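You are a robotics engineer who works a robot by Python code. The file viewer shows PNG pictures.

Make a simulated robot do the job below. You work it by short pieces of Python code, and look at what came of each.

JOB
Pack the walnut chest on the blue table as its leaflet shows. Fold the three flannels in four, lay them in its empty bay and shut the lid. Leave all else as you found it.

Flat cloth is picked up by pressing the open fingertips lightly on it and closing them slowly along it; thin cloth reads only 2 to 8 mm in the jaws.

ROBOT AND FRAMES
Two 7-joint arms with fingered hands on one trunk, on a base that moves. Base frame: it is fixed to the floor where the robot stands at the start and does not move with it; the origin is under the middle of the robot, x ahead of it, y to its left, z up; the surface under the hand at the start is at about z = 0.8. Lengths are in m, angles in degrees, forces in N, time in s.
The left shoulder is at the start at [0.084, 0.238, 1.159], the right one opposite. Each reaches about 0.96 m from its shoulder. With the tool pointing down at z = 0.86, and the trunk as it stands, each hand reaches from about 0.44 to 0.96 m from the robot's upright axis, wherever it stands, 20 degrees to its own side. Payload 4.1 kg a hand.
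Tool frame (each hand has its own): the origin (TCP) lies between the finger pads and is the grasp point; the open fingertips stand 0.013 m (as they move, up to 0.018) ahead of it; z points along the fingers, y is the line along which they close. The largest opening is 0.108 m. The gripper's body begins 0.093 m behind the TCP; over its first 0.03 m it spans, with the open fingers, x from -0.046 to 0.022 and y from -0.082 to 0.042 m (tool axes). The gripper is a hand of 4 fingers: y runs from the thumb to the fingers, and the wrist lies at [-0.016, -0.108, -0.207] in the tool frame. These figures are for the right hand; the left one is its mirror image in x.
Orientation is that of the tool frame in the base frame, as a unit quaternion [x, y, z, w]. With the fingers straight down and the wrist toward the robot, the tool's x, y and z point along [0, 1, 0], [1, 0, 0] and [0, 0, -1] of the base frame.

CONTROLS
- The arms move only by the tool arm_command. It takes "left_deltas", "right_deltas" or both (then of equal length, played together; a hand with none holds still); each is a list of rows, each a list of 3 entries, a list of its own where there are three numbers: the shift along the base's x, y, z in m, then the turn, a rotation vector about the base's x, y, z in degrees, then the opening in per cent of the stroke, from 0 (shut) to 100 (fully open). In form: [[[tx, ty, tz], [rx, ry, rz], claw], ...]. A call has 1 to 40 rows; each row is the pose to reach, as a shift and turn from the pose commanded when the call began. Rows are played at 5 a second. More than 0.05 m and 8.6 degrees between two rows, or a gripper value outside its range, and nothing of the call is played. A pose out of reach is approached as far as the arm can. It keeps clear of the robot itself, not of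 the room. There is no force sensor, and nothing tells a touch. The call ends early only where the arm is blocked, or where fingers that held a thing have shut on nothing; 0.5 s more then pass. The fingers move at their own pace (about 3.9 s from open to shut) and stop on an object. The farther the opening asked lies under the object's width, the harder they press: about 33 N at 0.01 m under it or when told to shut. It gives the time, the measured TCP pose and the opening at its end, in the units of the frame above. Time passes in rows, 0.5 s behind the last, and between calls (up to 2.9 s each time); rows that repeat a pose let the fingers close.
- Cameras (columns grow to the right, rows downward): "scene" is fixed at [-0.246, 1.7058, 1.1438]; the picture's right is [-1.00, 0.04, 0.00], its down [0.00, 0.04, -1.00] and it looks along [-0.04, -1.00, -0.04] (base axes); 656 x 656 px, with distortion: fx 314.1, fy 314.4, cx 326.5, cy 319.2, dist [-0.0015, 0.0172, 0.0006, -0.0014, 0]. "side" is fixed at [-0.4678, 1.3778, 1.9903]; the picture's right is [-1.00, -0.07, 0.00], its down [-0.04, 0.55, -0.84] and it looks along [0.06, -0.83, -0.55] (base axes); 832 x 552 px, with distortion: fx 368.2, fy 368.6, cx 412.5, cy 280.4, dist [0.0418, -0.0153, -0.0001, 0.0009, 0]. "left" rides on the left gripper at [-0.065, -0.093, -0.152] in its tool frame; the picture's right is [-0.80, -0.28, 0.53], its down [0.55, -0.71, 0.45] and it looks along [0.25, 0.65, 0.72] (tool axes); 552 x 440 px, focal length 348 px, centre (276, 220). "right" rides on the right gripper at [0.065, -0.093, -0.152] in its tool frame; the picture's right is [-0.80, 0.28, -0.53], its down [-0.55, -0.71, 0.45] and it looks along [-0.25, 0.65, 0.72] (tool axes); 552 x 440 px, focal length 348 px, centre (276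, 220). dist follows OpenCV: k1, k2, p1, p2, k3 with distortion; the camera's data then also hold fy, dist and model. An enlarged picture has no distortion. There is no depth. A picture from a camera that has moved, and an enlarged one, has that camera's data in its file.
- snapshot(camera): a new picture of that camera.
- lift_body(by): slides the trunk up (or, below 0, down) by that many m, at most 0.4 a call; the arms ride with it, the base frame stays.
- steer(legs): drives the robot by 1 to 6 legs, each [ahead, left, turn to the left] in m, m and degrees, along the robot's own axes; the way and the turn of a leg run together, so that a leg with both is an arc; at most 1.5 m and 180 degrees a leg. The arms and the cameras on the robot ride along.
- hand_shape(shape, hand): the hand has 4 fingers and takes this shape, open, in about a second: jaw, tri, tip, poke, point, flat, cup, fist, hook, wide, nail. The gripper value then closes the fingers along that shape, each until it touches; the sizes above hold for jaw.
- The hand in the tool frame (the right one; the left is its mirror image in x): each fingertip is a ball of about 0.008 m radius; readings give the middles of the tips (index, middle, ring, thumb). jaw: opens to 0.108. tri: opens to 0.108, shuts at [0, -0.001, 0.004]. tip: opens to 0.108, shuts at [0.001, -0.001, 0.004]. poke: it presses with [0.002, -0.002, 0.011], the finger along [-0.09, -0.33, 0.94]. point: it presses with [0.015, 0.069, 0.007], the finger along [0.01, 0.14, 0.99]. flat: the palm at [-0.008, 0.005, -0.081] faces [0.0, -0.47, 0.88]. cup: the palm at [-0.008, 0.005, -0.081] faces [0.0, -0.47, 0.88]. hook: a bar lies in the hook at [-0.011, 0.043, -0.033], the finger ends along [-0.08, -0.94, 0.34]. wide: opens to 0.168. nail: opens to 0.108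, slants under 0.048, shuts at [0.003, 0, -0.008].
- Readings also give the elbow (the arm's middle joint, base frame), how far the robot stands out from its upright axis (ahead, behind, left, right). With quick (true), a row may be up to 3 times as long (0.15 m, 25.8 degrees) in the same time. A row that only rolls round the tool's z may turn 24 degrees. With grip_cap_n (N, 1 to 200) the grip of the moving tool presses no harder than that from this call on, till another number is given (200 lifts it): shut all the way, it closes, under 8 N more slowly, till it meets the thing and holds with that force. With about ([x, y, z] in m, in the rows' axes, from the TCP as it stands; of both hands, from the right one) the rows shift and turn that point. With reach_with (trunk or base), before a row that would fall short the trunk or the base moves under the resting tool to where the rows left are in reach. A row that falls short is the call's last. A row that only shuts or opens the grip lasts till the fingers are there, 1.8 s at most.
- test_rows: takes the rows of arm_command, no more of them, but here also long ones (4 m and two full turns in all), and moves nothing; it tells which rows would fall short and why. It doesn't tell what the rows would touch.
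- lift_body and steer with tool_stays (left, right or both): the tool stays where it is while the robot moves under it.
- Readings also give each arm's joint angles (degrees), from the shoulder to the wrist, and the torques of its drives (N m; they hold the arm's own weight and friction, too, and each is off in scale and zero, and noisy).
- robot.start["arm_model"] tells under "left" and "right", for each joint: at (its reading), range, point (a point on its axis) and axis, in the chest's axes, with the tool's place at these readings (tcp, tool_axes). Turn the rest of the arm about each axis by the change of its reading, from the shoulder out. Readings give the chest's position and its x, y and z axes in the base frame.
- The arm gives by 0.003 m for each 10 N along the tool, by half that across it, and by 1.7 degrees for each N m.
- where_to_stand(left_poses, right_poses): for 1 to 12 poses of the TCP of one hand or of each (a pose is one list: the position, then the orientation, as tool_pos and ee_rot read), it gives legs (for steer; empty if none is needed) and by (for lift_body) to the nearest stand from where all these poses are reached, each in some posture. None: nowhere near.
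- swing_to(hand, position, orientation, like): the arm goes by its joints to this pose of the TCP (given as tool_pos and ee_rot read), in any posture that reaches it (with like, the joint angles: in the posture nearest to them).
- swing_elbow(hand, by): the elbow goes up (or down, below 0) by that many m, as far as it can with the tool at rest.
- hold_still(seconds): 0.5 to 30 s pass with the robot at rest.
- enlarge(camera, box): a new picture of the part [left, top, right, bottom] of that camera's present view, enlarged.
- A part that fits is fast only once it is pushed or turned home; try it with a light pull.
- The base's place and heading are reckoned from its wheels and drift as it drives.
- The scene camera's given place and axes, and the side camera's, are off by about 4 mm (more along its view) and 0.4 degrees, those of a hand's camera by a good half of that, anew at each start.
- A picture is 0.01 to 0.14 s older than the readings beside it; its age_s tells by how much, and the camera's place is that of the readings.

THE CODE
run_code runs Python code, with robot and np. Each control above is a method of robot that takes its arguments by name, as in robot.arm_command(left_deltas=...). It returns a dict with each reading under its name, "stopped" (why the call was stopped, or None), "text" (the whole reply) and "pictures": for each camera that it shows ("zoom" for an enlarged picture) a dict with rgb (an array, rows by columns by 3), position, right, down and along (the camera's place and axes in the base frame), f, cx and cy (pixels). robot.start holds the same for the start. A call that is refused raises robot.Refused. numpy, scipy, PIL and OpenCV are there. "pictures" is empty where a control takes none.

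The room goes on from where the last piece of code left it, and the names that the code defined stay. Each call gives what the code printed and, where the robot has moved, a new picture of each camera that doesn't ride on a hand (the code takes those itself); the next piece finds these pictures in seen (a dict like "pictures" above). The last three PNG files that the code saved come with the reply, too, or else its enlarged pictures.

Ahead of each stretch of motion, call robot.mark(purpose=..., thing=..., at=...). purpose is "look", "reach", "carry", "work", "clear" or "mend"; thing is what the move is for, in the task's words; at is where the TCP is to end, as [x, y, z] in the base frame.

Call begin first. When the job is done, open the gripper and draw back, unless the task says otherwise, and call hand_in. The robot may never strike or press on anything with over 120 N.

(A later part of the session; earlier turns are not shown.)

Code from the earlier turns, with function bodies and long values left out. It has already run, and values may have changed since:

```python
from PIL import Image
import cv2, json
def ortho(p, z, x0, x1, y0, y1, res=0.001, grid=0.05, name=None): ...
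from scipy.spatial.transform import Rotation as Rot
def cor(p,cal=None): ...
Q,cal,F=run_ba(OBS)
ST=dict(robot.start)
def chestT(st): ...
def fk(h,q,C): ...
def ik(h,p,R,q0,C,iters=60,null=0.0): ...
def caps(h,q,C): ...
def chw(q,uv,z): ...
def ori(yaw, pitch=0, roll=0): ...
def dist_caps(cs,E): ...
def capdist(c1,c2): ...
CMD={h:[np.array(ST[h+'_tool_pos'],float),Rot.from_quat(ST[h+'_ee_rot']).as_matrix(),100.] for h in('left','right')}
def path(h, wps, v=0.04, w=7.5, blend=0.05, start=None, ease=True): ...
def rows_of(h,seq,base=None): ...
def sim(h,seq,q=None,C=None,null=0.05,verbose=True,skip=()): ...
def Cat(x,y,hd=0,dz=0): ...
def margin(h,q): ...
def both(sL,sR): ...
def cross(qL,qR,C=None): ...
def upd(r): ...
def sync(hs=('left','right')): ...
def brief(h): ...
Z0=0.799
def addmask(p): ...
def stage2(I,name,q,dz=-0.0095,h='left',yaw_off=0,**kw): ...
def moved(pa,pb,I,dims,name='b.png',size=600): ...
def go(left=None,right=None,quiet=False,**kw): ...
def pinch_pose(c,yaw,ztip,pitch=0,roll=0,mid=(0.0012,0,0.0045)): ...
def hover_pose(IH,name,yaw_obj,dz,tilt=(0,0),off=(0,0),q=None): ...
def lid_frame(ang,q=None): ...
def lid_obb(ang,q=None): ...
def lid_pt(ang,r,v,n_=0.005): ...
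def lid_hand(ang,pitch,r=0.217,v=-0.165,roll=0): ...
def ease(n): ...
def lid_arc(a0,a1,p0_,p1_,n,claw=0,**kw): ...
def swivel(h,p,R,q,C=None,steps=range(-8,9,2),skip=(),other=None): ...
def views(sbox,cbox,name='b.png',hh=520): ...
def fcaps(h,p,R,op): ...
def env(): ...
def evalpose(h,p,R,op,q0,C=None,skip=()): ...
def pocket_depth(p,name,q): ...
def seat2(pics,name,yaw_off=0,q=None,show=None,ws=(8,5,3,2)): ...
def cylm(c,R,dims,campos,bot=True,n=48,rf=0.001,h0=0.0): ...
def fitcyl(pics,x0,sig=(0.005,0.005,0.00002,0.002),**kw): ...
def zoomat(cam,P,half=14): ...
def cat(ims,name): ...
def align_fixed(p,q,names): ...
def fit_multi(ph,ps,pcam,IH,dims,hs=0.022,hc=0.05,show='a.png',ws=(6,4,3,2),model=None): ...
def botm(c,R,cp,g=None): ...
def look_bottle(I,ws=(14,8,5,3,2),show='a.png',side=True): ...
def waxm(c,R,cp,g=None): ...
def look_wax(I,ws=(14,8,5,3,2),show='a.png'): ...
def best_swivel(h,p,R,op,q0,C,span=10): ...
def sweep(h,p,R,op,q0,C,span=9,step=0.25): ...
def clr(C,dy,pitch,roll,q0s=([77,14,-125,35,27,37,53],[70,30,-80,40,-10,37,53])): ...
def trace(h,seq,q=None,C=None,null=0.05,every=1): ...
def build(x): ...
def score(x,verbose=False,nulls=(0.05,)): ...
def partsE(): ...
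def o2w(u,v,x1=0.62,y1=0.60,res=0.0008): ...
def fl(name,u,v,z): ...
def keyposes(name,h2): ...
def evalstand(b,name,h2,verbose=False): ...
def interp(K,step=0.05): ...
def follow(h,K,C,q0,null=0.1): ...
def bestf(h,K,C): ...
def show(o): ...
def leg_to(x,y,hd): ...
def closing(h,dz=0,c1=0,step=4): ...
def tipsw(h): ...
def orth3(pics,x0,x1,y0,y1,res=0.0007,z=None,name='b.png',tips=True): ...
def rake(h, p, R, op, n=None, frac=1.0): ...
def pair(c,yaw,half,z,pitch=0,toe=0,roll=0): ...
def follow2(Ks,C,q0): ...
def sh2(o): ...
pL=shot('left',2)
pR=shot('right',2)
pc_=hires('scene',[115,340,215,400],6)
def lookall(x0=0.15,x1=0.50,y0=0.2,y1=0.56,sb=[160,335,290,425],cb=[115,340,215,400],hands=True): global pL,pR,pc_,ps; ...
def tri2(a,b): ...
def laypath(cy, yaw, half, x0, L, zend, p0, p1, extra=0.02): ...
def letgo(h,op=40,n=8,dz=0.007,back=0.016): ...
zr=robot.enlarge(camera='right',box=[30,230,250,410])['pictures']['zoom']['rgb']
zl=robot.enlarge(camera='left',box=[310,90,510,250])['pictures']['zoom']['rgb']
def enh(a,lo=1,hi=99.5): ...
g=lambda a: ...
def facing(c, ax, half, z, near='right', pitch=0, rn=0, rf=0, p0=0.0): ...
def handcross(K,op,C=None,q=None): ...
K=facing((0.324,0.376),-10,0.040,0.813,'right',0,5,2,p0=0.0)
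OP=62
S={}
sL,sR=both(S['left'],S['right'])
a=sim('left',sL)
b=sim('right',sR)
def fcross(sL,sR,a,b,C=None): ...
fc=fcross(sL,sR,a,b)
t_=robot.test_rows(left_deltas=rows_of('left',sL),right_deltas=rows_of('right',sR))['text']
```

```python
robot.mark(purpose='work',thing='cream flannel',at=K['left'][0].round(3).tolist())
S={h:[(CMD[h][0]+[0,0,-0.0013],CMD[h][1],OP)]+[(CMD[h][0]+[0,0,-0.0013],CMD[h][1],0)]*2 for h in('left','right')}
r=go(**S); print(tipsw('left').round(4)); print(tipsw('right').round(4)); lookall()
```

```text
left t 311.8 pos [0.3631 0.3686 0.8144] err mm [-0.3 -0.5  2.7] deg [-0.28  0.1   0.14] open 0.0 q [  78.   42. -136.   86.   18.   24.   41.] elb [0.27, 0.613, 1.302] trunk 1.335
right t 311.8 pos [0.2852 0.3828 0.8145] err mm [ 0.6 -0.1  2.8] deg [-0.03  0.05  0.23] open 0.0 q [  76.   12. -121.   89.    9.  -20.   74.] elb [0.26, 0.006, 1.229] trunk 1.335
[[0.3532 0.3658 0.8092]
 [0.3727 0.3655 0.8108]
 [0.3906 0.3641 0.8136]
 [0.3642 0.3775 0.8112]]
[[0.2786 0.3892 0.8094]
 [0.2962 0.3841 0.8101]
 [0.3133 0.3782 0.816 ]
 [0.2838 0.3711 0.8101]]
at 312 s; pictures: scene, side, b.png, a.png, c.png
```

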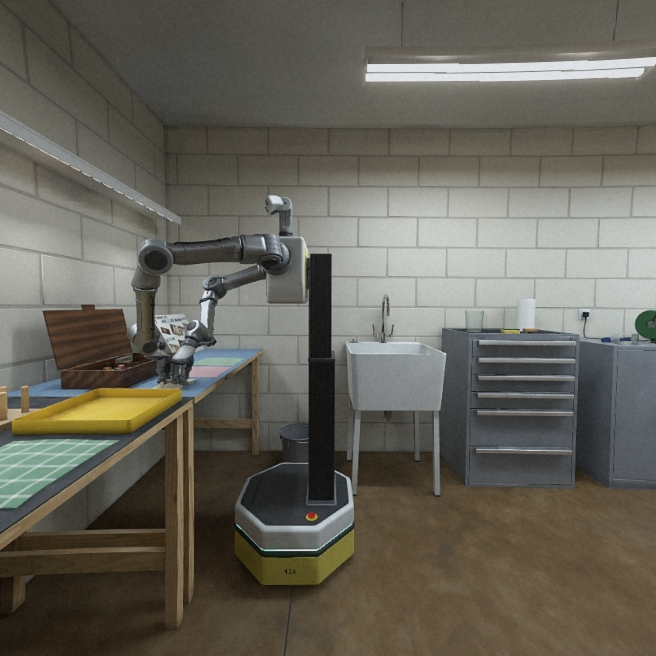

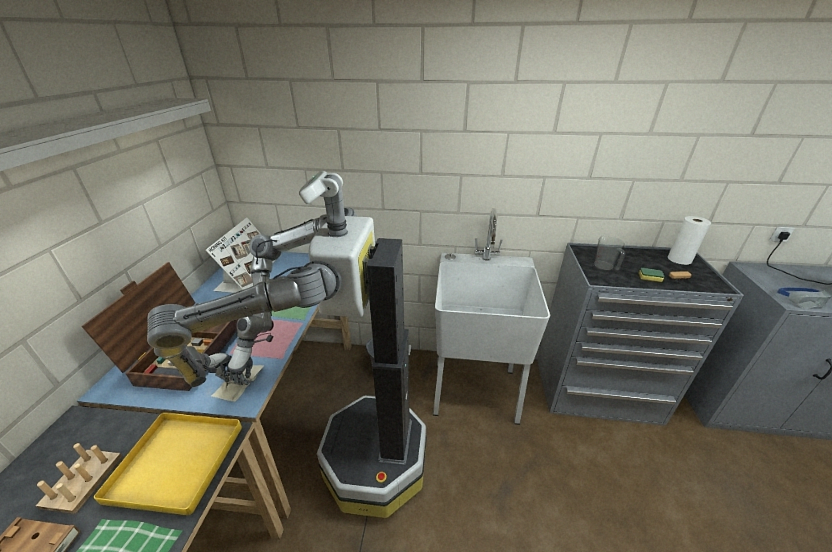

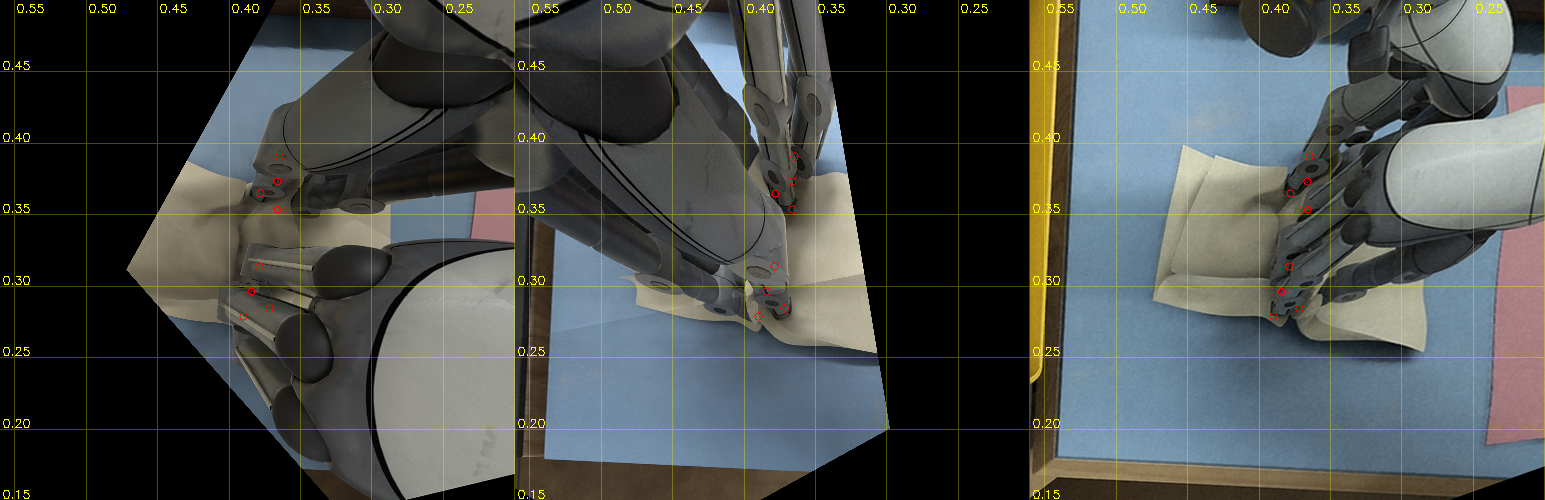

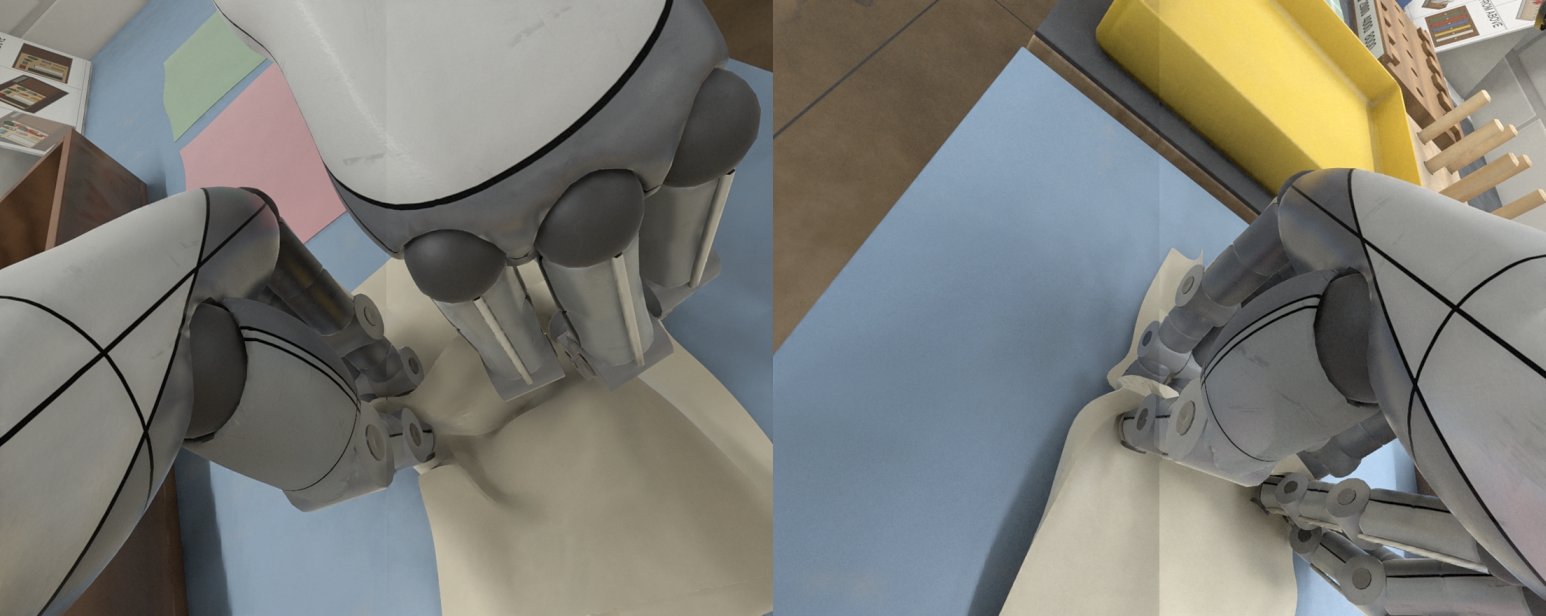

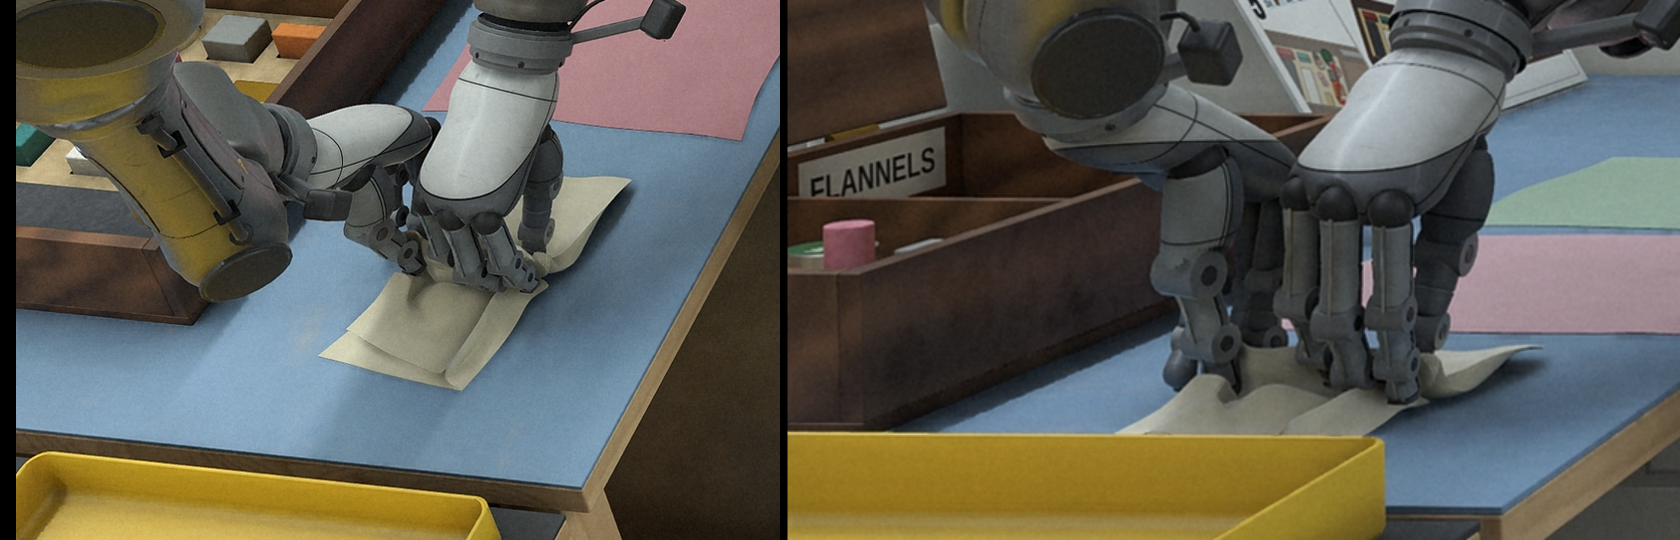

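```python
K1=facing((0.324,0.376),-10,0.040,0.856,'right',0,6,3)
S={h:path(h,[(K1[h][0],K1[h][1],0,0.010)]) for h in K1}
r=go(**S); lookall()
```

```text
left t 313.7 pos [0.364  0.3693 0.8557] err mm [ 0.6  0.2 -0.3] deg [0.   0.34 0.25] open 0.0 q [  83.   45. -137.   90.   13.   25.   48.] elb [0.27, 0.621, 1.337] trunk 1.333
right t 313.7 pos [0.2855 0.3827 0.8559] err mm [ 0.9 -0.2 -0.1] deg [0.07 0.24 0.24] open 0.0 q [  81.   14. -120.   96.   11.  -24.   74.] elb [0.271, 0.002, 1.266] trunk 1.333
at 314 s; pictures: scene, side, b.png, a.png, c.png
```

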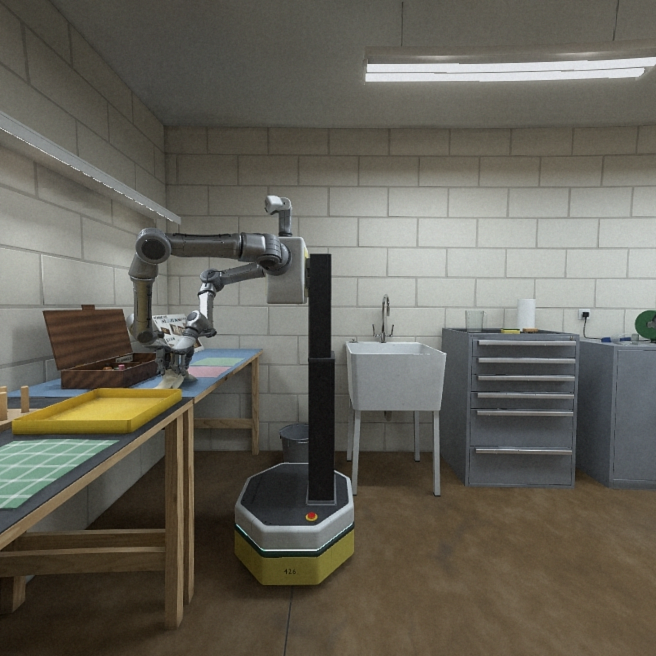

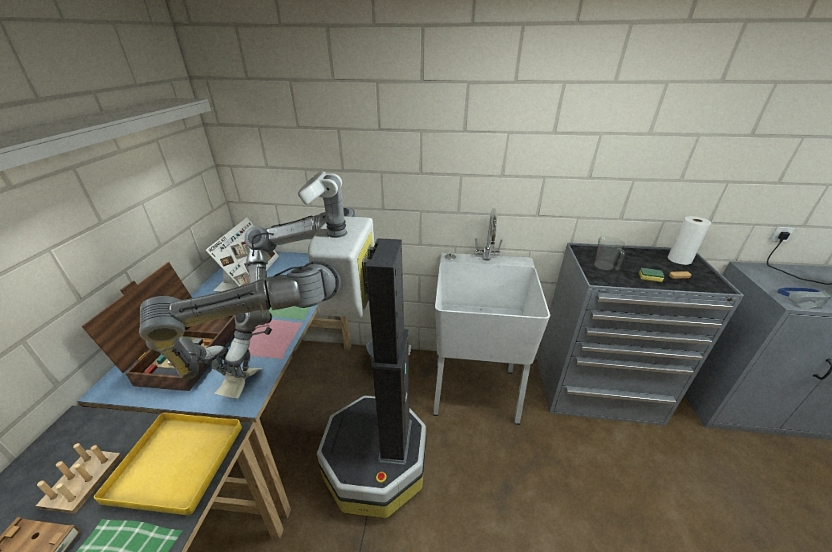

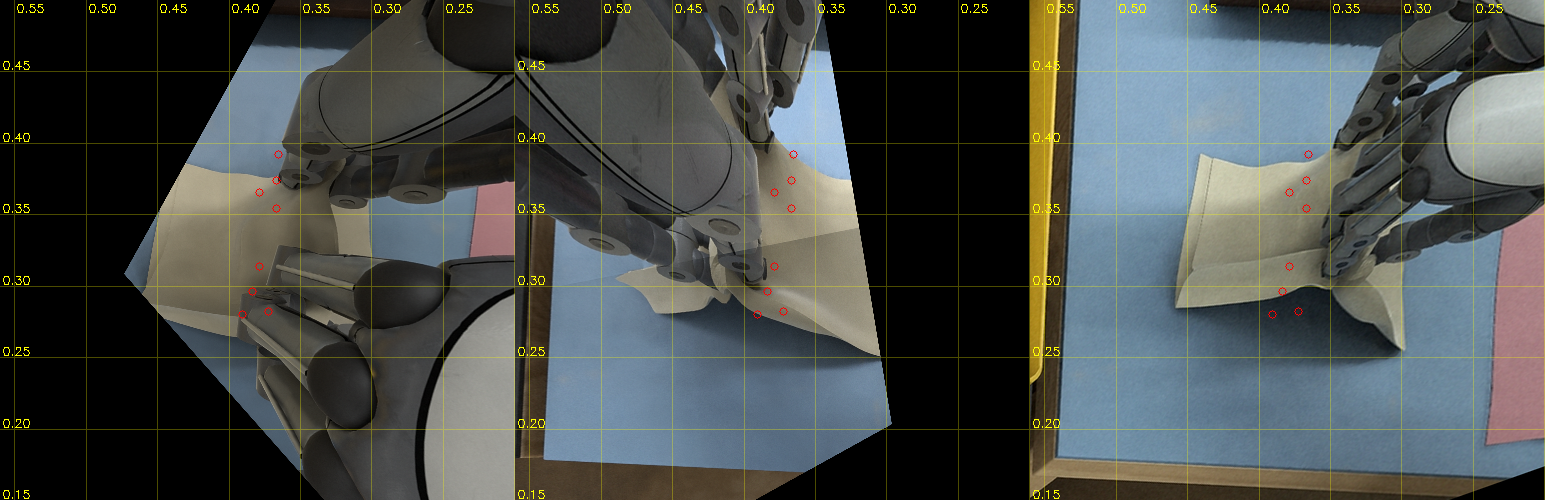

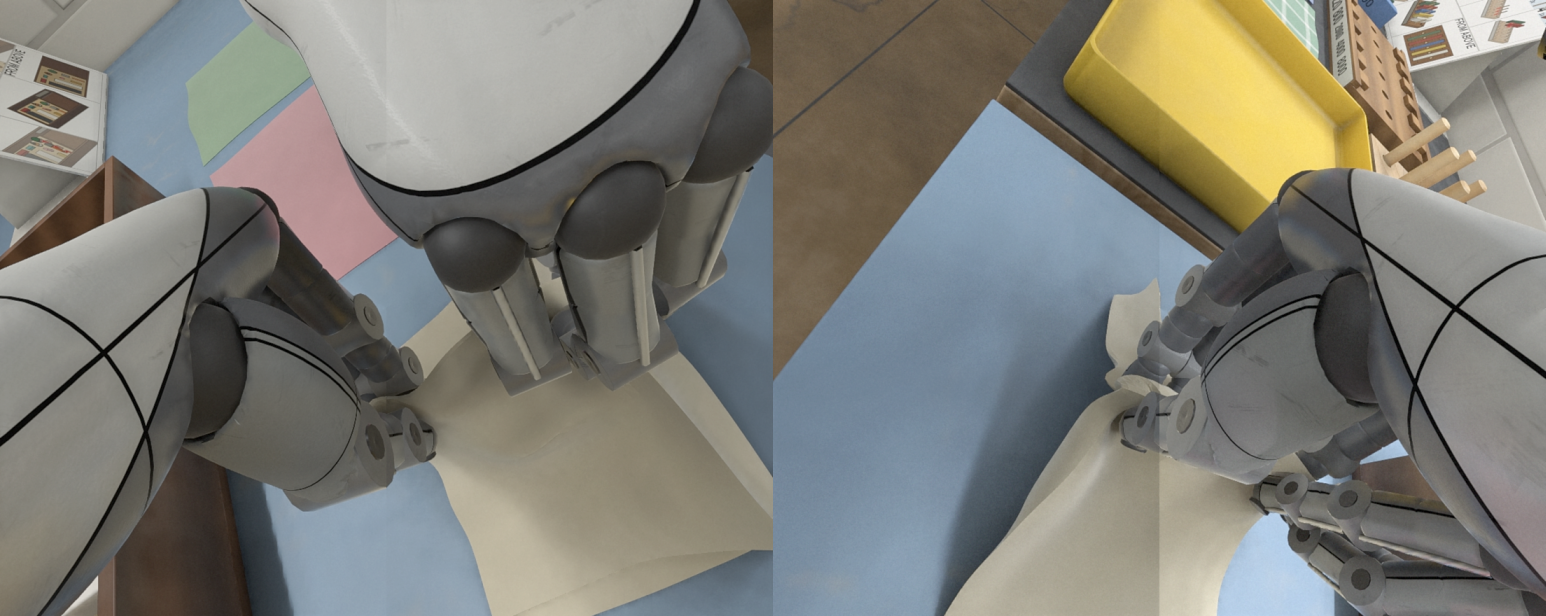

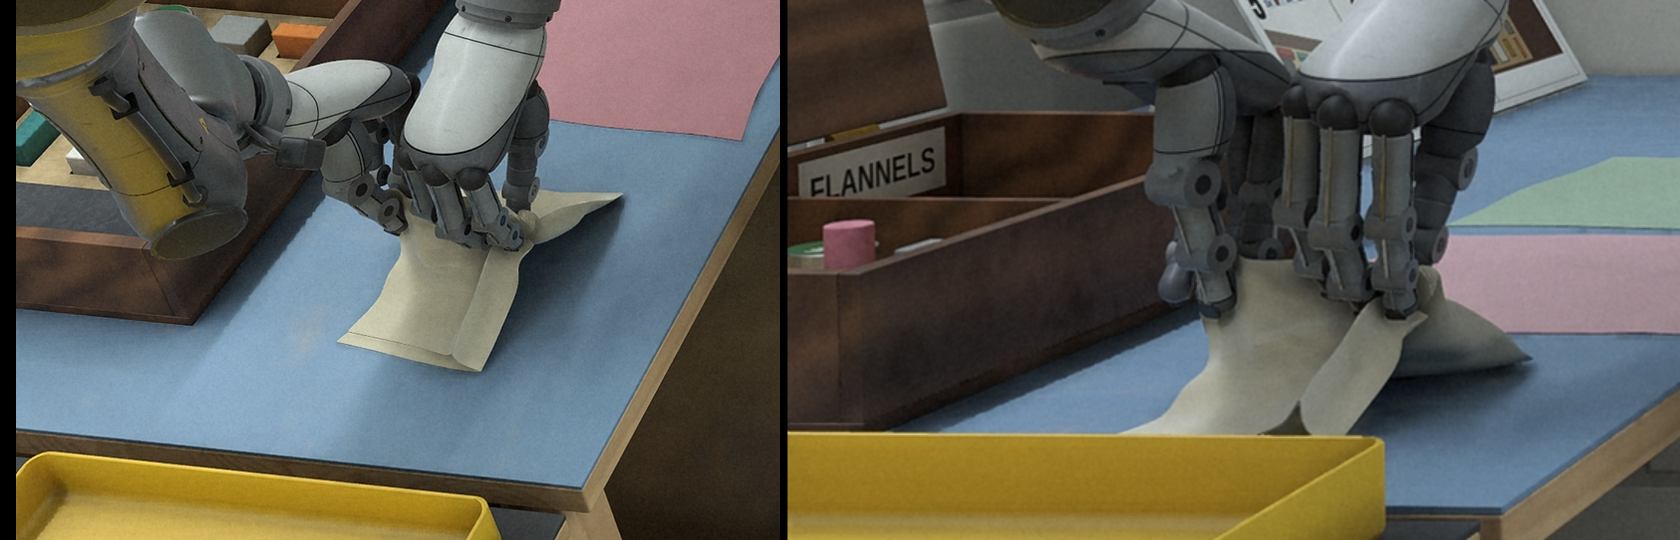

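```python
QY=np.degrees(Q['yaw'])
def bayK(u,v,z,near='right',pitch=0,half=0.04,rn=6,rf=2):
    return facing(chw(Q,np.array([u,v]),0)[0],QY,half,z,near,pitch,rn,rf)
def baypath(u,zf,L=0.098,near='right',half=0.04,vend=-0.115):
    return [bayK(u,-0.175,1.0,near,0,half),bayK(u,-0.196,zf+L+0.03,near,0,half),bayK(u,-0.196,zf+L+0.008,near,0,half),bayK(u,-0.175,zf+L-0.014,near,3,half),bayK(u,-0.14,zf+0.058,near,8,half),bayK(u,vend,zf+0.03,near,10,half)]
def simpair(Ks,C,q0,op=0.0,verbose=True):
    o=follow2(Ks,C,q0); E=env(); w={}
    P={h:[(a[h][0]+s*(b[h][0]-a[h][0]),Rot.from_rotvec(Rot.from_matrix(b[h][1]@a[h][1].T).as_rotvec()*s).as_matrix()@a[h][1]) for a,b in zip(Ks[:-1],Ks[1:]) for s in np.linspace(0,1,7)[1:]] for h in('left','right')}
    for h in P:
        for i,(q,(p,R)) in enumerate(zip(o[h],P[h])):
            cs=caps(h,q,C); cs.update(fcaps(h,p,R,op))
            for d,k,n in dist_caps(cs,E):
                if d<w.get(n,(9,))[0]: w[n]=(round(float(d),3),h[0],k,i)
    if verbose: print('   ',sh2(o),{k:v for k,v in w.items() if v[0]<0.03})
    return o
q0={h:np.radians(ST[h+'_joint angles']) for h in('left','right')}; bx,by,bh=ST['robot x, y, heading']; Cn=chestT(ST)
def moved_K(K,C1,C2):
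    R=C2[0]@C1[0].T; return {h:(C2[1]+R@(K[h][0]-C1[1]),R@K[h][1]) for h in K}
Kup=facing((0.345,0.35),-6,0.040,1.0,'right',0,6,2)
o=follow2([K1,Kup],Cn,q0); print(sh2(o)); q1={h:o[h][-1] for h in q0}
for b in [(0.07,-0.08,-3),(0.03,0.0,-3),(0.0,0.05,-3),(-0.03,0.05,-3),(0.03,0.05,-10),(0.06,0.05,-3)]:
    Cb=Cat(*b,0.18); Km=moved_K(Kup,Cat(bx,by,bh,0.18),Cb); print(b,Km['left'][0].round(2)); simpair([Km]+baypath(0.02,0.8078),Cb,q1)
```

```text
L e0.000 m13 [  86   57 -117   93  -27   34   92]  R e0.000 m28 [  95   27 -113  113   35  -23   55] cr 0.019 ('palm1', 'palm2')
(0.07, -0.08, -3) [0.64 0.03 1.  ]
    L e0.000 m33 [ 45  49 -76  65 -45  50  81]  R e0.000 m31 [ 60   9 -88  86  51 -50   5] cr 0.019 ('palm1', 'palm2') {'back': (0.01, 'l', 'fr', 35), 'rightw': (0.028, 'l', 'fm', 20), 'div': (0.013, 'r', 'fi2', 35), 'lid': (0.02, 'l', 'palm2', 35), 'table': (0.024, 'r', 'fi', 35)}
(0.03, 0.0, -3) [0.6  0.11 1.  ]
    L e0.000 m33 [ 51  38 -77  55 -45  50  84]  R e0.000 m30 [ 60  18 -86  89  56 -48  -3] cr 0.019 ('palm1', 'palm2') {'back': (0.01, 'l', 'fr', 35), 'rightw': (0.028, 'l', 'fm', 20), 'div': (0.013, 'r', 'fi2', 35), 'lid': (0.019, 'l', 'wrist', 20), 'tab': (0.028, 'l', 'wrist', 9), 'table': (0.024, 'r', 'fi', 35)}
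(0.0, 0.05, -3) [0.57 0.16 1.  ]
    L e0.000 m33 [ 54  29 -77  43 -45  53  84]  R e0.000 m19 [ 61  23 -86  89  62 -46 -10] cr 0.019 ('palm1', 'palm2') {'back': (0.01, 'l', 'fr', 35), 'rightw': (0.028, 'l', 'fm', 20), 'div': (0.013, 'r', 'fi2', 35), 'lid': (0.02, 'l', 'palm2', 35), 'tab': (0.029, 'l', 'wrist', 9), 'table': (0.024, 'r', 'fi', 35)}
(-0.03, 0.05, -3) [0.54 0.16 1.  ]
    L e0.000 m27 [ 56  23 -77  29 -42  59  78]  R e0.000 m 7 [  93   11 -140   80   56    4   38] cr 0.019 ('palm1', 'palm2') {'back': (0.01, 'l', 'fr', 35), 'rightw': (0.028, 'l', 'fm', 20), 'div': (0.013, 'r', 'fi2', 35), 'lid': (0.02, 'l', 'palm2', 35), 'table': (0.024, 'r', 'fi', 35)}
(0.03, 0.05, -10) [0.61 0.09 1.  ]
    L e0.000 m33 [ 49  43 -78  63 -44  42  88]  R e0.000 m21 [ 62  16 -87  88  61 -47 -11] cr 0.019 ('palm1', 'palm2') {'back': (0.01, 'l', 'fr', 35), 'rightw': (0.028, 'l', 'fm', 20), 'div': (0.013, 'r', 'fi2', 35), 'lid': (0.013, 'l', 'wrist', 21), 'tab': (0.021, 'l', 'wrist', 10), 'table': (0.024, 'r', 'fi', 35)}
(0.06, 0.05, -3) [0.63 0.16 1.  ]
    L e0.000 m32 [ 52  37 -81  62 -48  43  90]  R e0.000 m23 [ 56  26 -86 100  51 -50  -1] cr 0.019 ('palm1', 'palm2') {'back': (0.01, 'l', 'fr', 35), 'rightw': (0.028, 'l', 'fm', 20), 'div': (0.013, 'r', 'fi2', 35), 'lid': (0.01, 'l', 'wrist', 17), 'tab': (0.019, 'l', 'wrist', 10), 'table': (0.024, 'r', 'fi', 35)}
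at 314 s; pictures: none, as the robot has not moved
```

```python
Kmid=facing((0.328,0.372),-9,0.040,0.93,'right',0,6,3)
S={h:path(h,[(Kmid[h][0],Kmid[h][1],0,0.015),(Kup[h][0],Kup[h][1],0,0.018)]) for h in Kup}
def path2(Ks,speeds,claw=0,w=7.5):
    # both hands along the same time base
    S={}; P0={h:CMD[h][0] for h in('left','right')}; prev=P0; W={h:[] for h in P0}; Rp={h:CMD[h][1] for h in P0}
    for k,v in zip(Ks,speeds):
        T=max(max(np.linalg.norm(k[h][0]-prev[h])/v,np.degrees(np.linalg.norm(Rot.from_matrix(k[h][1]@Rp[h].T).as_rotvec()))/w) for h in P0); T=max(T,0.3)
        for h in P0: W[h].append((k[h][0],k[h][1],k.get('claw',claw) if not isinstance(k.get('claw'),dict) else k['claw'][h],max(np.linalg.norm(k[h][0]-prev[h]),1e-9)/T))
        prev={h:k[h][0] for h in P0}; Rp={h:k[h][1] for h in P0}
    S={h:path(h,W[h],w=w+0.01) for h in P0}; S['left'],S['right']=both(S['left'],S['right']); return S
def check2(S,quiet=False):
    a=sim('left',S['left'],verbose=not quiet); b=sim('right',S['right'],verbose=not quiet); fc=fcross(S['left'],S['right'],a,b)
    t_=robot.test_rows(left_deltas=rows_of('left',S['left'][:40]),right_deltas=rows_of('right',S['right'][:40]))['text'].split('\nleft fing')[0]
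    print('cross',round(float(fc[0]),3),fc[1:],'margins',round(min(margin('left',q) for q in a)),round(min(margin('right',q) for q in b)),t_[:300]); return t_.startswith('every row') and fc[0]>0.006
S=path2([Kmid,Kup],[0.015,0.018])
if check2(S):
    robot.mark(purpose='work',thing='cream flannel',at=Kup['left'][0].round(3).tolist())
    r=go(**S); lookall(sb=[160,300,290,390],cb=[110,320,210,390])
```

```text
left 12 rows ikerr 0.0 q [  84.   57. -112.   92.  -32.   36.   96.] elbow [0.24 0.68 1.37] {}
right 12 rows ikerr 0.0 q [  92.   27. -110.  114.   39.  -26.   50.] elbow [ 0.28 -0.05  1.37] {}
cross 0.019 ('palm1', 'palm2', 11) margins 12 28 every row is in reach
left t 316.7 pos [0.385  0.3459 0.9999] err mm [ 0.2  0.1 -0.1] deg [-0.07  0.53  0.15] open 0.0 q [  98.   53. -136.   99.    2.   27.   69.] elb [0.253, 0.635, 1.441] trunk 1.334
right t 316.7 pos [0.3053 0.3543 0.9999] err mm [ 0.1  0.1 -0.1] deg [0.21 0.36 0.15] open 0.0 q [ 100.   25. -121.  111.   21.  -16.   74.] elb [0.275, -0.025, 1.416] trunk 1.334
at 317 s; pictures: scene, side, b.png, a.png, c.png
```

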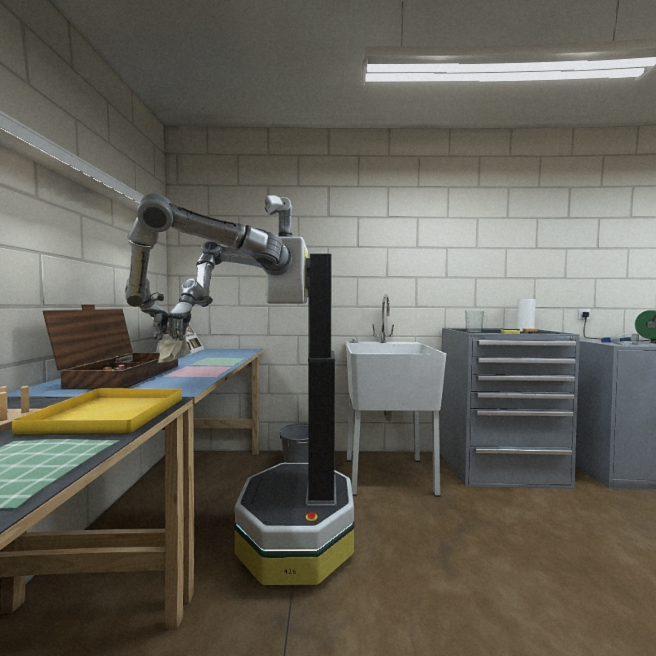

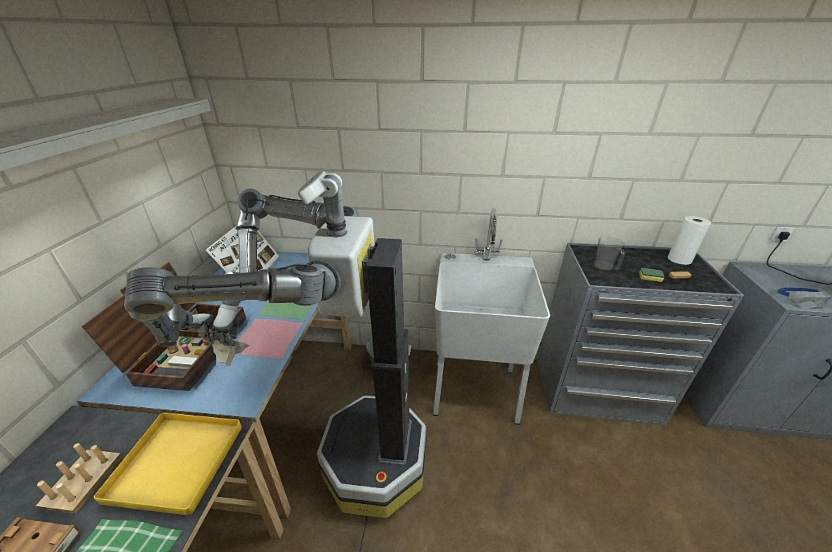

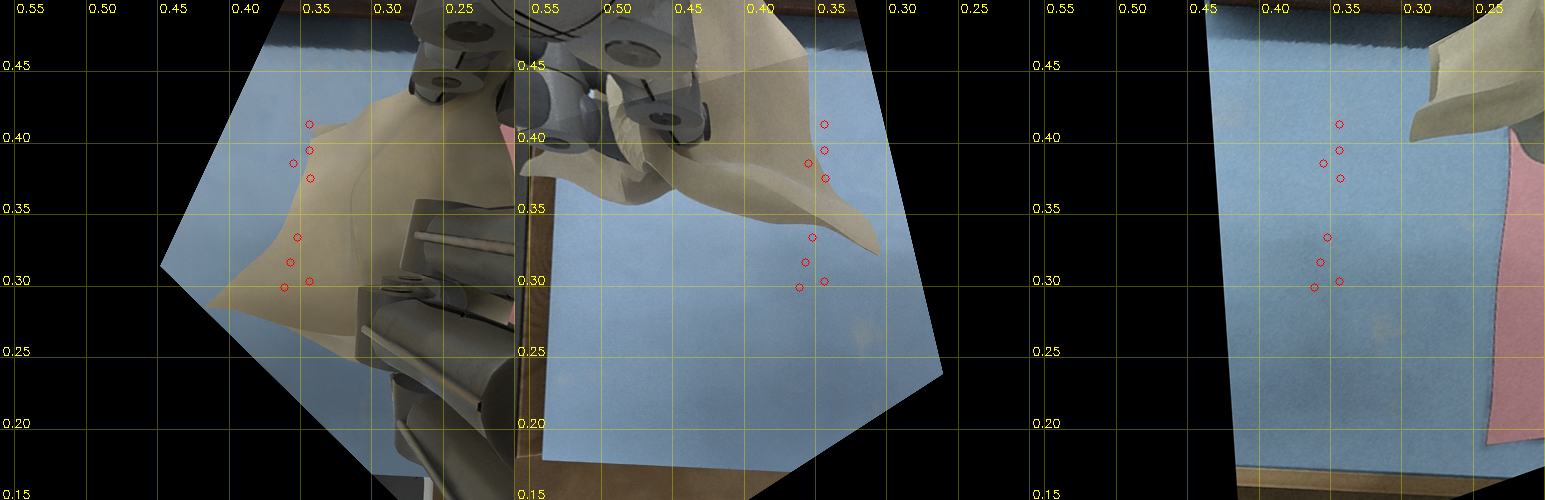

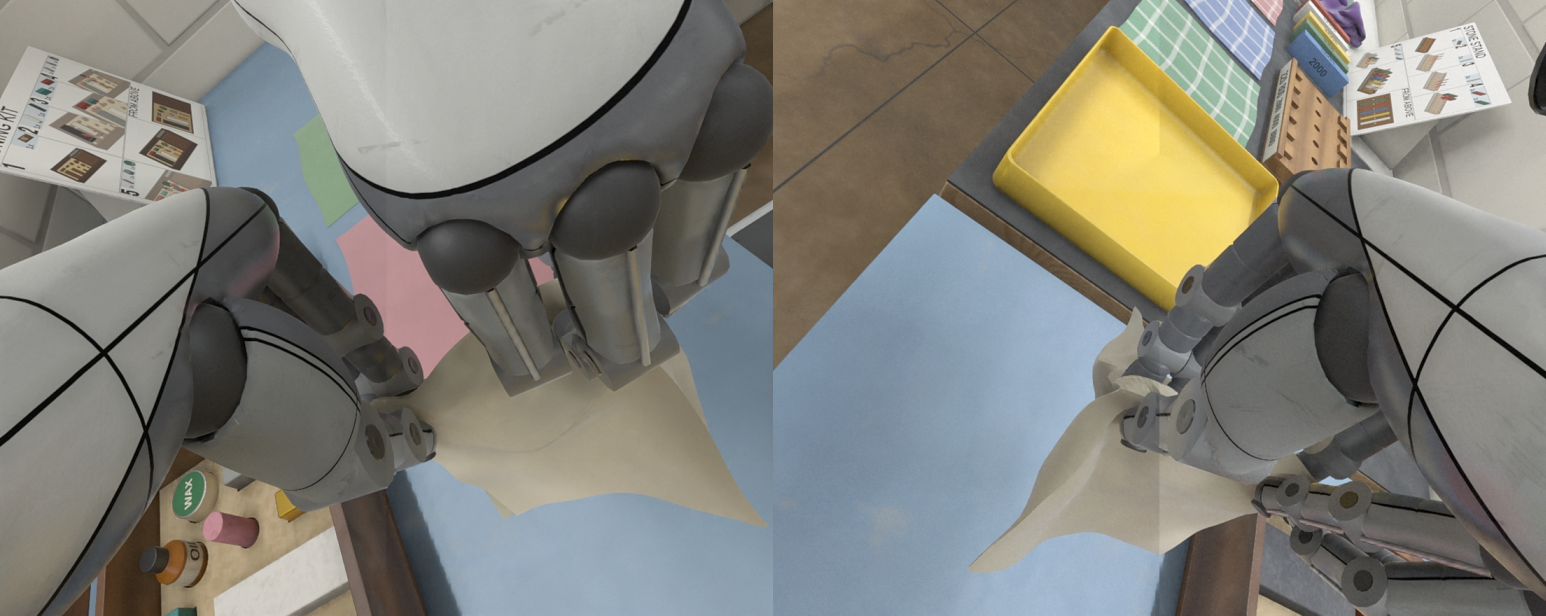

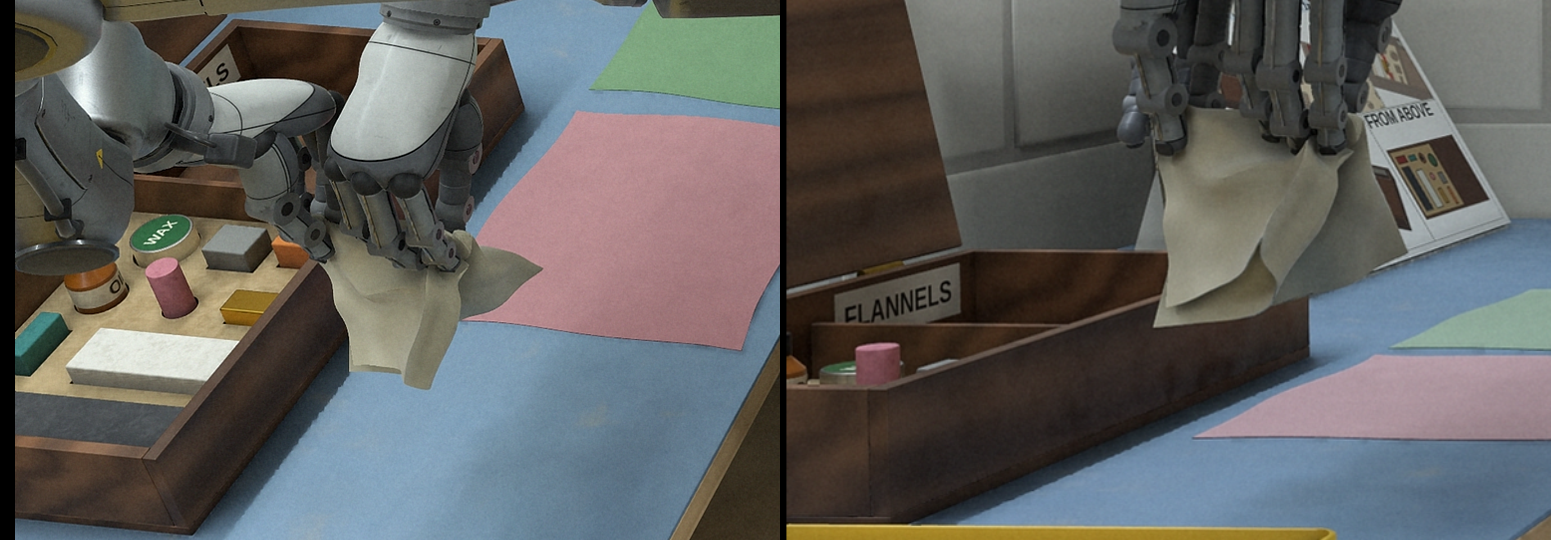

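```python
zr=robot.enlarge(camera='right',box=[130,270,370,430])['pictures']['zoom']['rgb']; zs=robot.enlarge(camera='scene',box=[153,333,193,367])['pictures']['zoom']['rgb']
Image.fromarray(np.concatenate([cv2.resize(enh(zr),(826,658)),cv2.resize(enh(zs),(658,658))],1)).save('a.png')
def baypath2(u,zend,near='right',half=0.04,vend=-0.112):
    return [bayK(u,-0.31,0.985,near,0,half),bayK(u,-0.30,0.925,near,0,half),bayK(u,-0.225,0.915,near,4,half),bayK(u,-0.165,0.893,near,8,half),bayK(u,vend-0.012,max(0.862,zend+0.012),near,10,half),bayK(u,vend,zend,near,10,half)]
q1={h:np.radians(ST[h+'_joint angles']) for h in('left','right')}; bx,by,bh=ST['robot x, y, heading']
for b in [(0.03,-0.03,-3),(0.03,0.0,-12),(0.05,-0.03,-15),(0.02,0.0,-20),(0.0,-0.02,-12)]:
    Cb=Cat(*b,0.18); Km=moved_K(Kup,Cat(bx,by,bh,0.18),Cb); print(b,Km['left'][0].round(2)); o=simpair([Km]+baypath2(0.012,0.838),Cb,q1); print('    elbow R min y',min(fk('right',q,Cb)[2][3][1] for q in o['right']).round(2))
```

```text
(0.03, -0.03, -3) [0.6  0.08 1.  ]
    L e0.000 m16 [ 50  42 -80  58 -42  50  81]  R e0.000 m17 [ 63  14 -90  87  56 -46   1] cr 0.019 ('palm1', 'palm2') {'back': (0.018, 'l', 'fr', 35), 'rightw': (0.022, 'l', 'fm', 19), 'div': (0.012, 'r', 'fi2', 35), 'lid': (0.027, 'l', 'palm2', 35), 'table': (0.024, 'r', 'fi', 35)}
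    elbow R min y -0.45
(0.03, 0.0, -12) [0.61 0.02 1.  ]
    L e0.000 m16 [ 45  52 -79  68 -39  42  82]  R e0.000 m12 [  89    2 -123   82   72  -14   15] cr 0.018 ('palm1', 'palm2') {'back': (0.018, 'l', 'fr', 35), 'rightw': (0.022, 'l', 'fm', 19), 'div': (0.012, 'r', 'fi2', 35), 'lid': (0.025, 'l', 'wrist', 13), 'table': (0.024, 'r', 'fi', 35)}
    elbow R min y -0.42
(0.05, -0.03, -15) [ 0.63 -0.04  1.  ]
    L e0.000 m16 [ 40  60 -78  76 -37  39  79]  R e0.000 m18 [ 69   1 -96  79  64 -42  -4] cr 0.018 ('palm1', 'palm2') {'back': (0.018, 'l', 'fr', 35), 'rightw': (0.022, 'l', 'fm', 19), 'div': (0.012, 'r', 'fi2', 35), 'lid': (0.023, 'l', 'wrist', 11), 'table': (0.024, 'r', 'fi', 35)}
    elbow R min y -0.43
(0.02, 0.0, -20) [ 0.6  -0.06  1.  ]
    L e0.000 m16 [ 38  61 -76  73 -34  39  79]  R e0.000 m16 [  75   -7 -103   45  -67   36  125] cr 0.018 ('palm1', 'palm2') {'back': (0.018, 'l', 'fr', 35), 'rightw': (0.022, 'l', 'fm', 19), 'div': (0.012, 'r', 'fi2', 35), 'lid': (0.024, 'l', 'wrist', 11), 'table': (0.024, 'r', 'fi', 35)}
    elbow R min y -0.4
(0.0, -0.02, -12) [ 0.58 -0.    1.  ]
    L e0.000 m16 [ 46  50 -78  60 -37  48  79]  R e0.000 m15 [  78   -1 -109   47  -59   32  127] cr 0.018 ('palm1', 'palm2') {'back': (0.018, 'l', 'fr', 35), 'rightw': (0.022, 'l', 'fm', 19), 'div': (0.012, 'r', 'fi2', 35), 'lid': (0.027, 'l', 'palm2', 35), 'table': (0.024, 'r', 'fi', 35)}
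    elbow R min y -0.41
at 317 s; pictures: a.png
```

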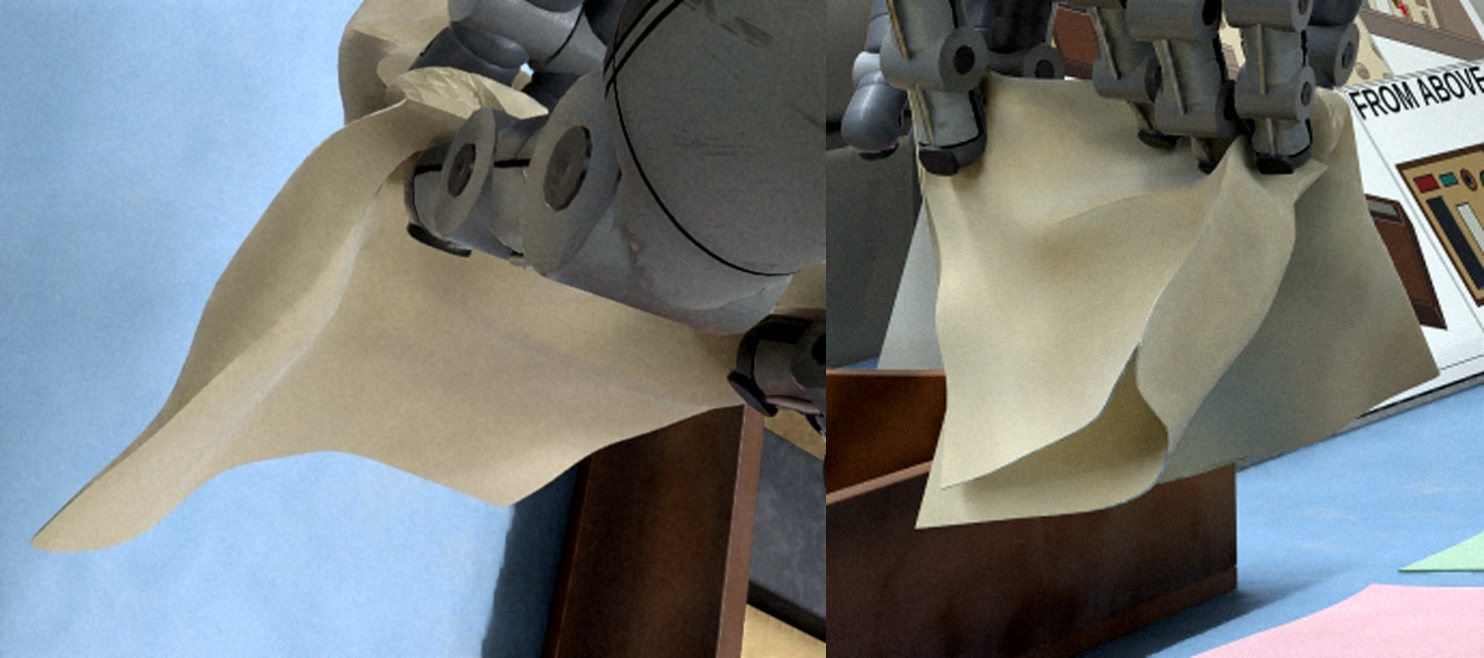

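```python
BP=baypath2(0.012,0.838)
robot.mark(purpose='carry',thing='cream flannel',at=BP[-1]['left'][0].round(3).tolist())
r=robot.steer(legs=[leg_to(0.04,-0.025,-5)]); upd(r); sync(); print(r['stopped'],ST['robot x, y, heading']); brief('left'); brief('right')
S=path2([bayK(0.012,-0.29,0.992),bayK(0.012,-0.315,0.96),bayK(0.012,-0.305,0.928)],[0.03,0.02,0.015])
S2={h:path(h,[(k[h][0],k[h][1],0,0.012) for k in BP[2:]],start=S[h][-1]) for h in S}; S2['left'],S2['right']=both(S2['left'],S2['right'])
ok=check2({h:S[h]+S2[h] for h in S})
if ok:
    r=go(**S); lookall(0.42,0.77,-0.2,0.2,sb=[170,280,280,350],cb=[105,320,205,385])
```

```text
None [0.0442, -0.0226, -5.0]
left t 319.7 pos [0.6168 0.0672 1.    ] err mm [0. 0. 0.] deg [0. 0. 0.] open 0.0 q [  98.   53. -136.   99.    2.   26.   69.] elb [0.495, 0.362, 1.441] trunk 1.334
right t 319.7 pos [0.5376 0.0779 1.0001] err mm [0. 0. 0.] deg [0. 0. 0.] open 0.0 q [ 101.   24. -121.  111.   21.  -16.   74.] elb [0.493, -0.298, 1.418] trunk 1.334
left 33 rows ikerr 0.0 q [ 51.  47. -86.  65. -35.  43.  79.] elbow [0.45 0.4  1.18] {'back': (0.018, 'fr', 31), 'rightw': (0.022, 'fm', 21), 'div': (0.014, 'th2', 32), 'lid': (0.027, 'palm2', 32), 'table': (0.026, 'th', 32)}
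right 33 rows ikerr 0.0 q [  73.   13. -103.   88.   58.  -35.   12.] elbow [ 0.48 -0.28  1.22] {'rightw': (0.024, 'th', 21), 'div': (0.012, 'fi2', 32), 'table': (0.024, 'fi', 32)}
cross 0.018 ('palm1', 'palm2', 0) margins 15 19 every row is in reach
left t 323.6 pos [ 0.6426 -0.1104  0.9276] err mm [-0.2 -0.9 -0.4] deg [0.07 0.18 0.03] open 0.0 q [  92.   28. -130.   82.   10.   18.   77.] elb [0.54, 0.218, 1.361] trunk 1.334
right t 323.6 pos [ 0.5629 -0.1061  0.9276] err mm [-0.  -0.5 -0.4] deg [ 0.14 -0.08  0.03] open 0.0 q [  87.   44. -126.  108.   10.   -2.   56.] elb [0.453, -0.446, 1.366] trunk 1.334
at 324 s; pictures: scene, side, b.png, a.png, c.png
```

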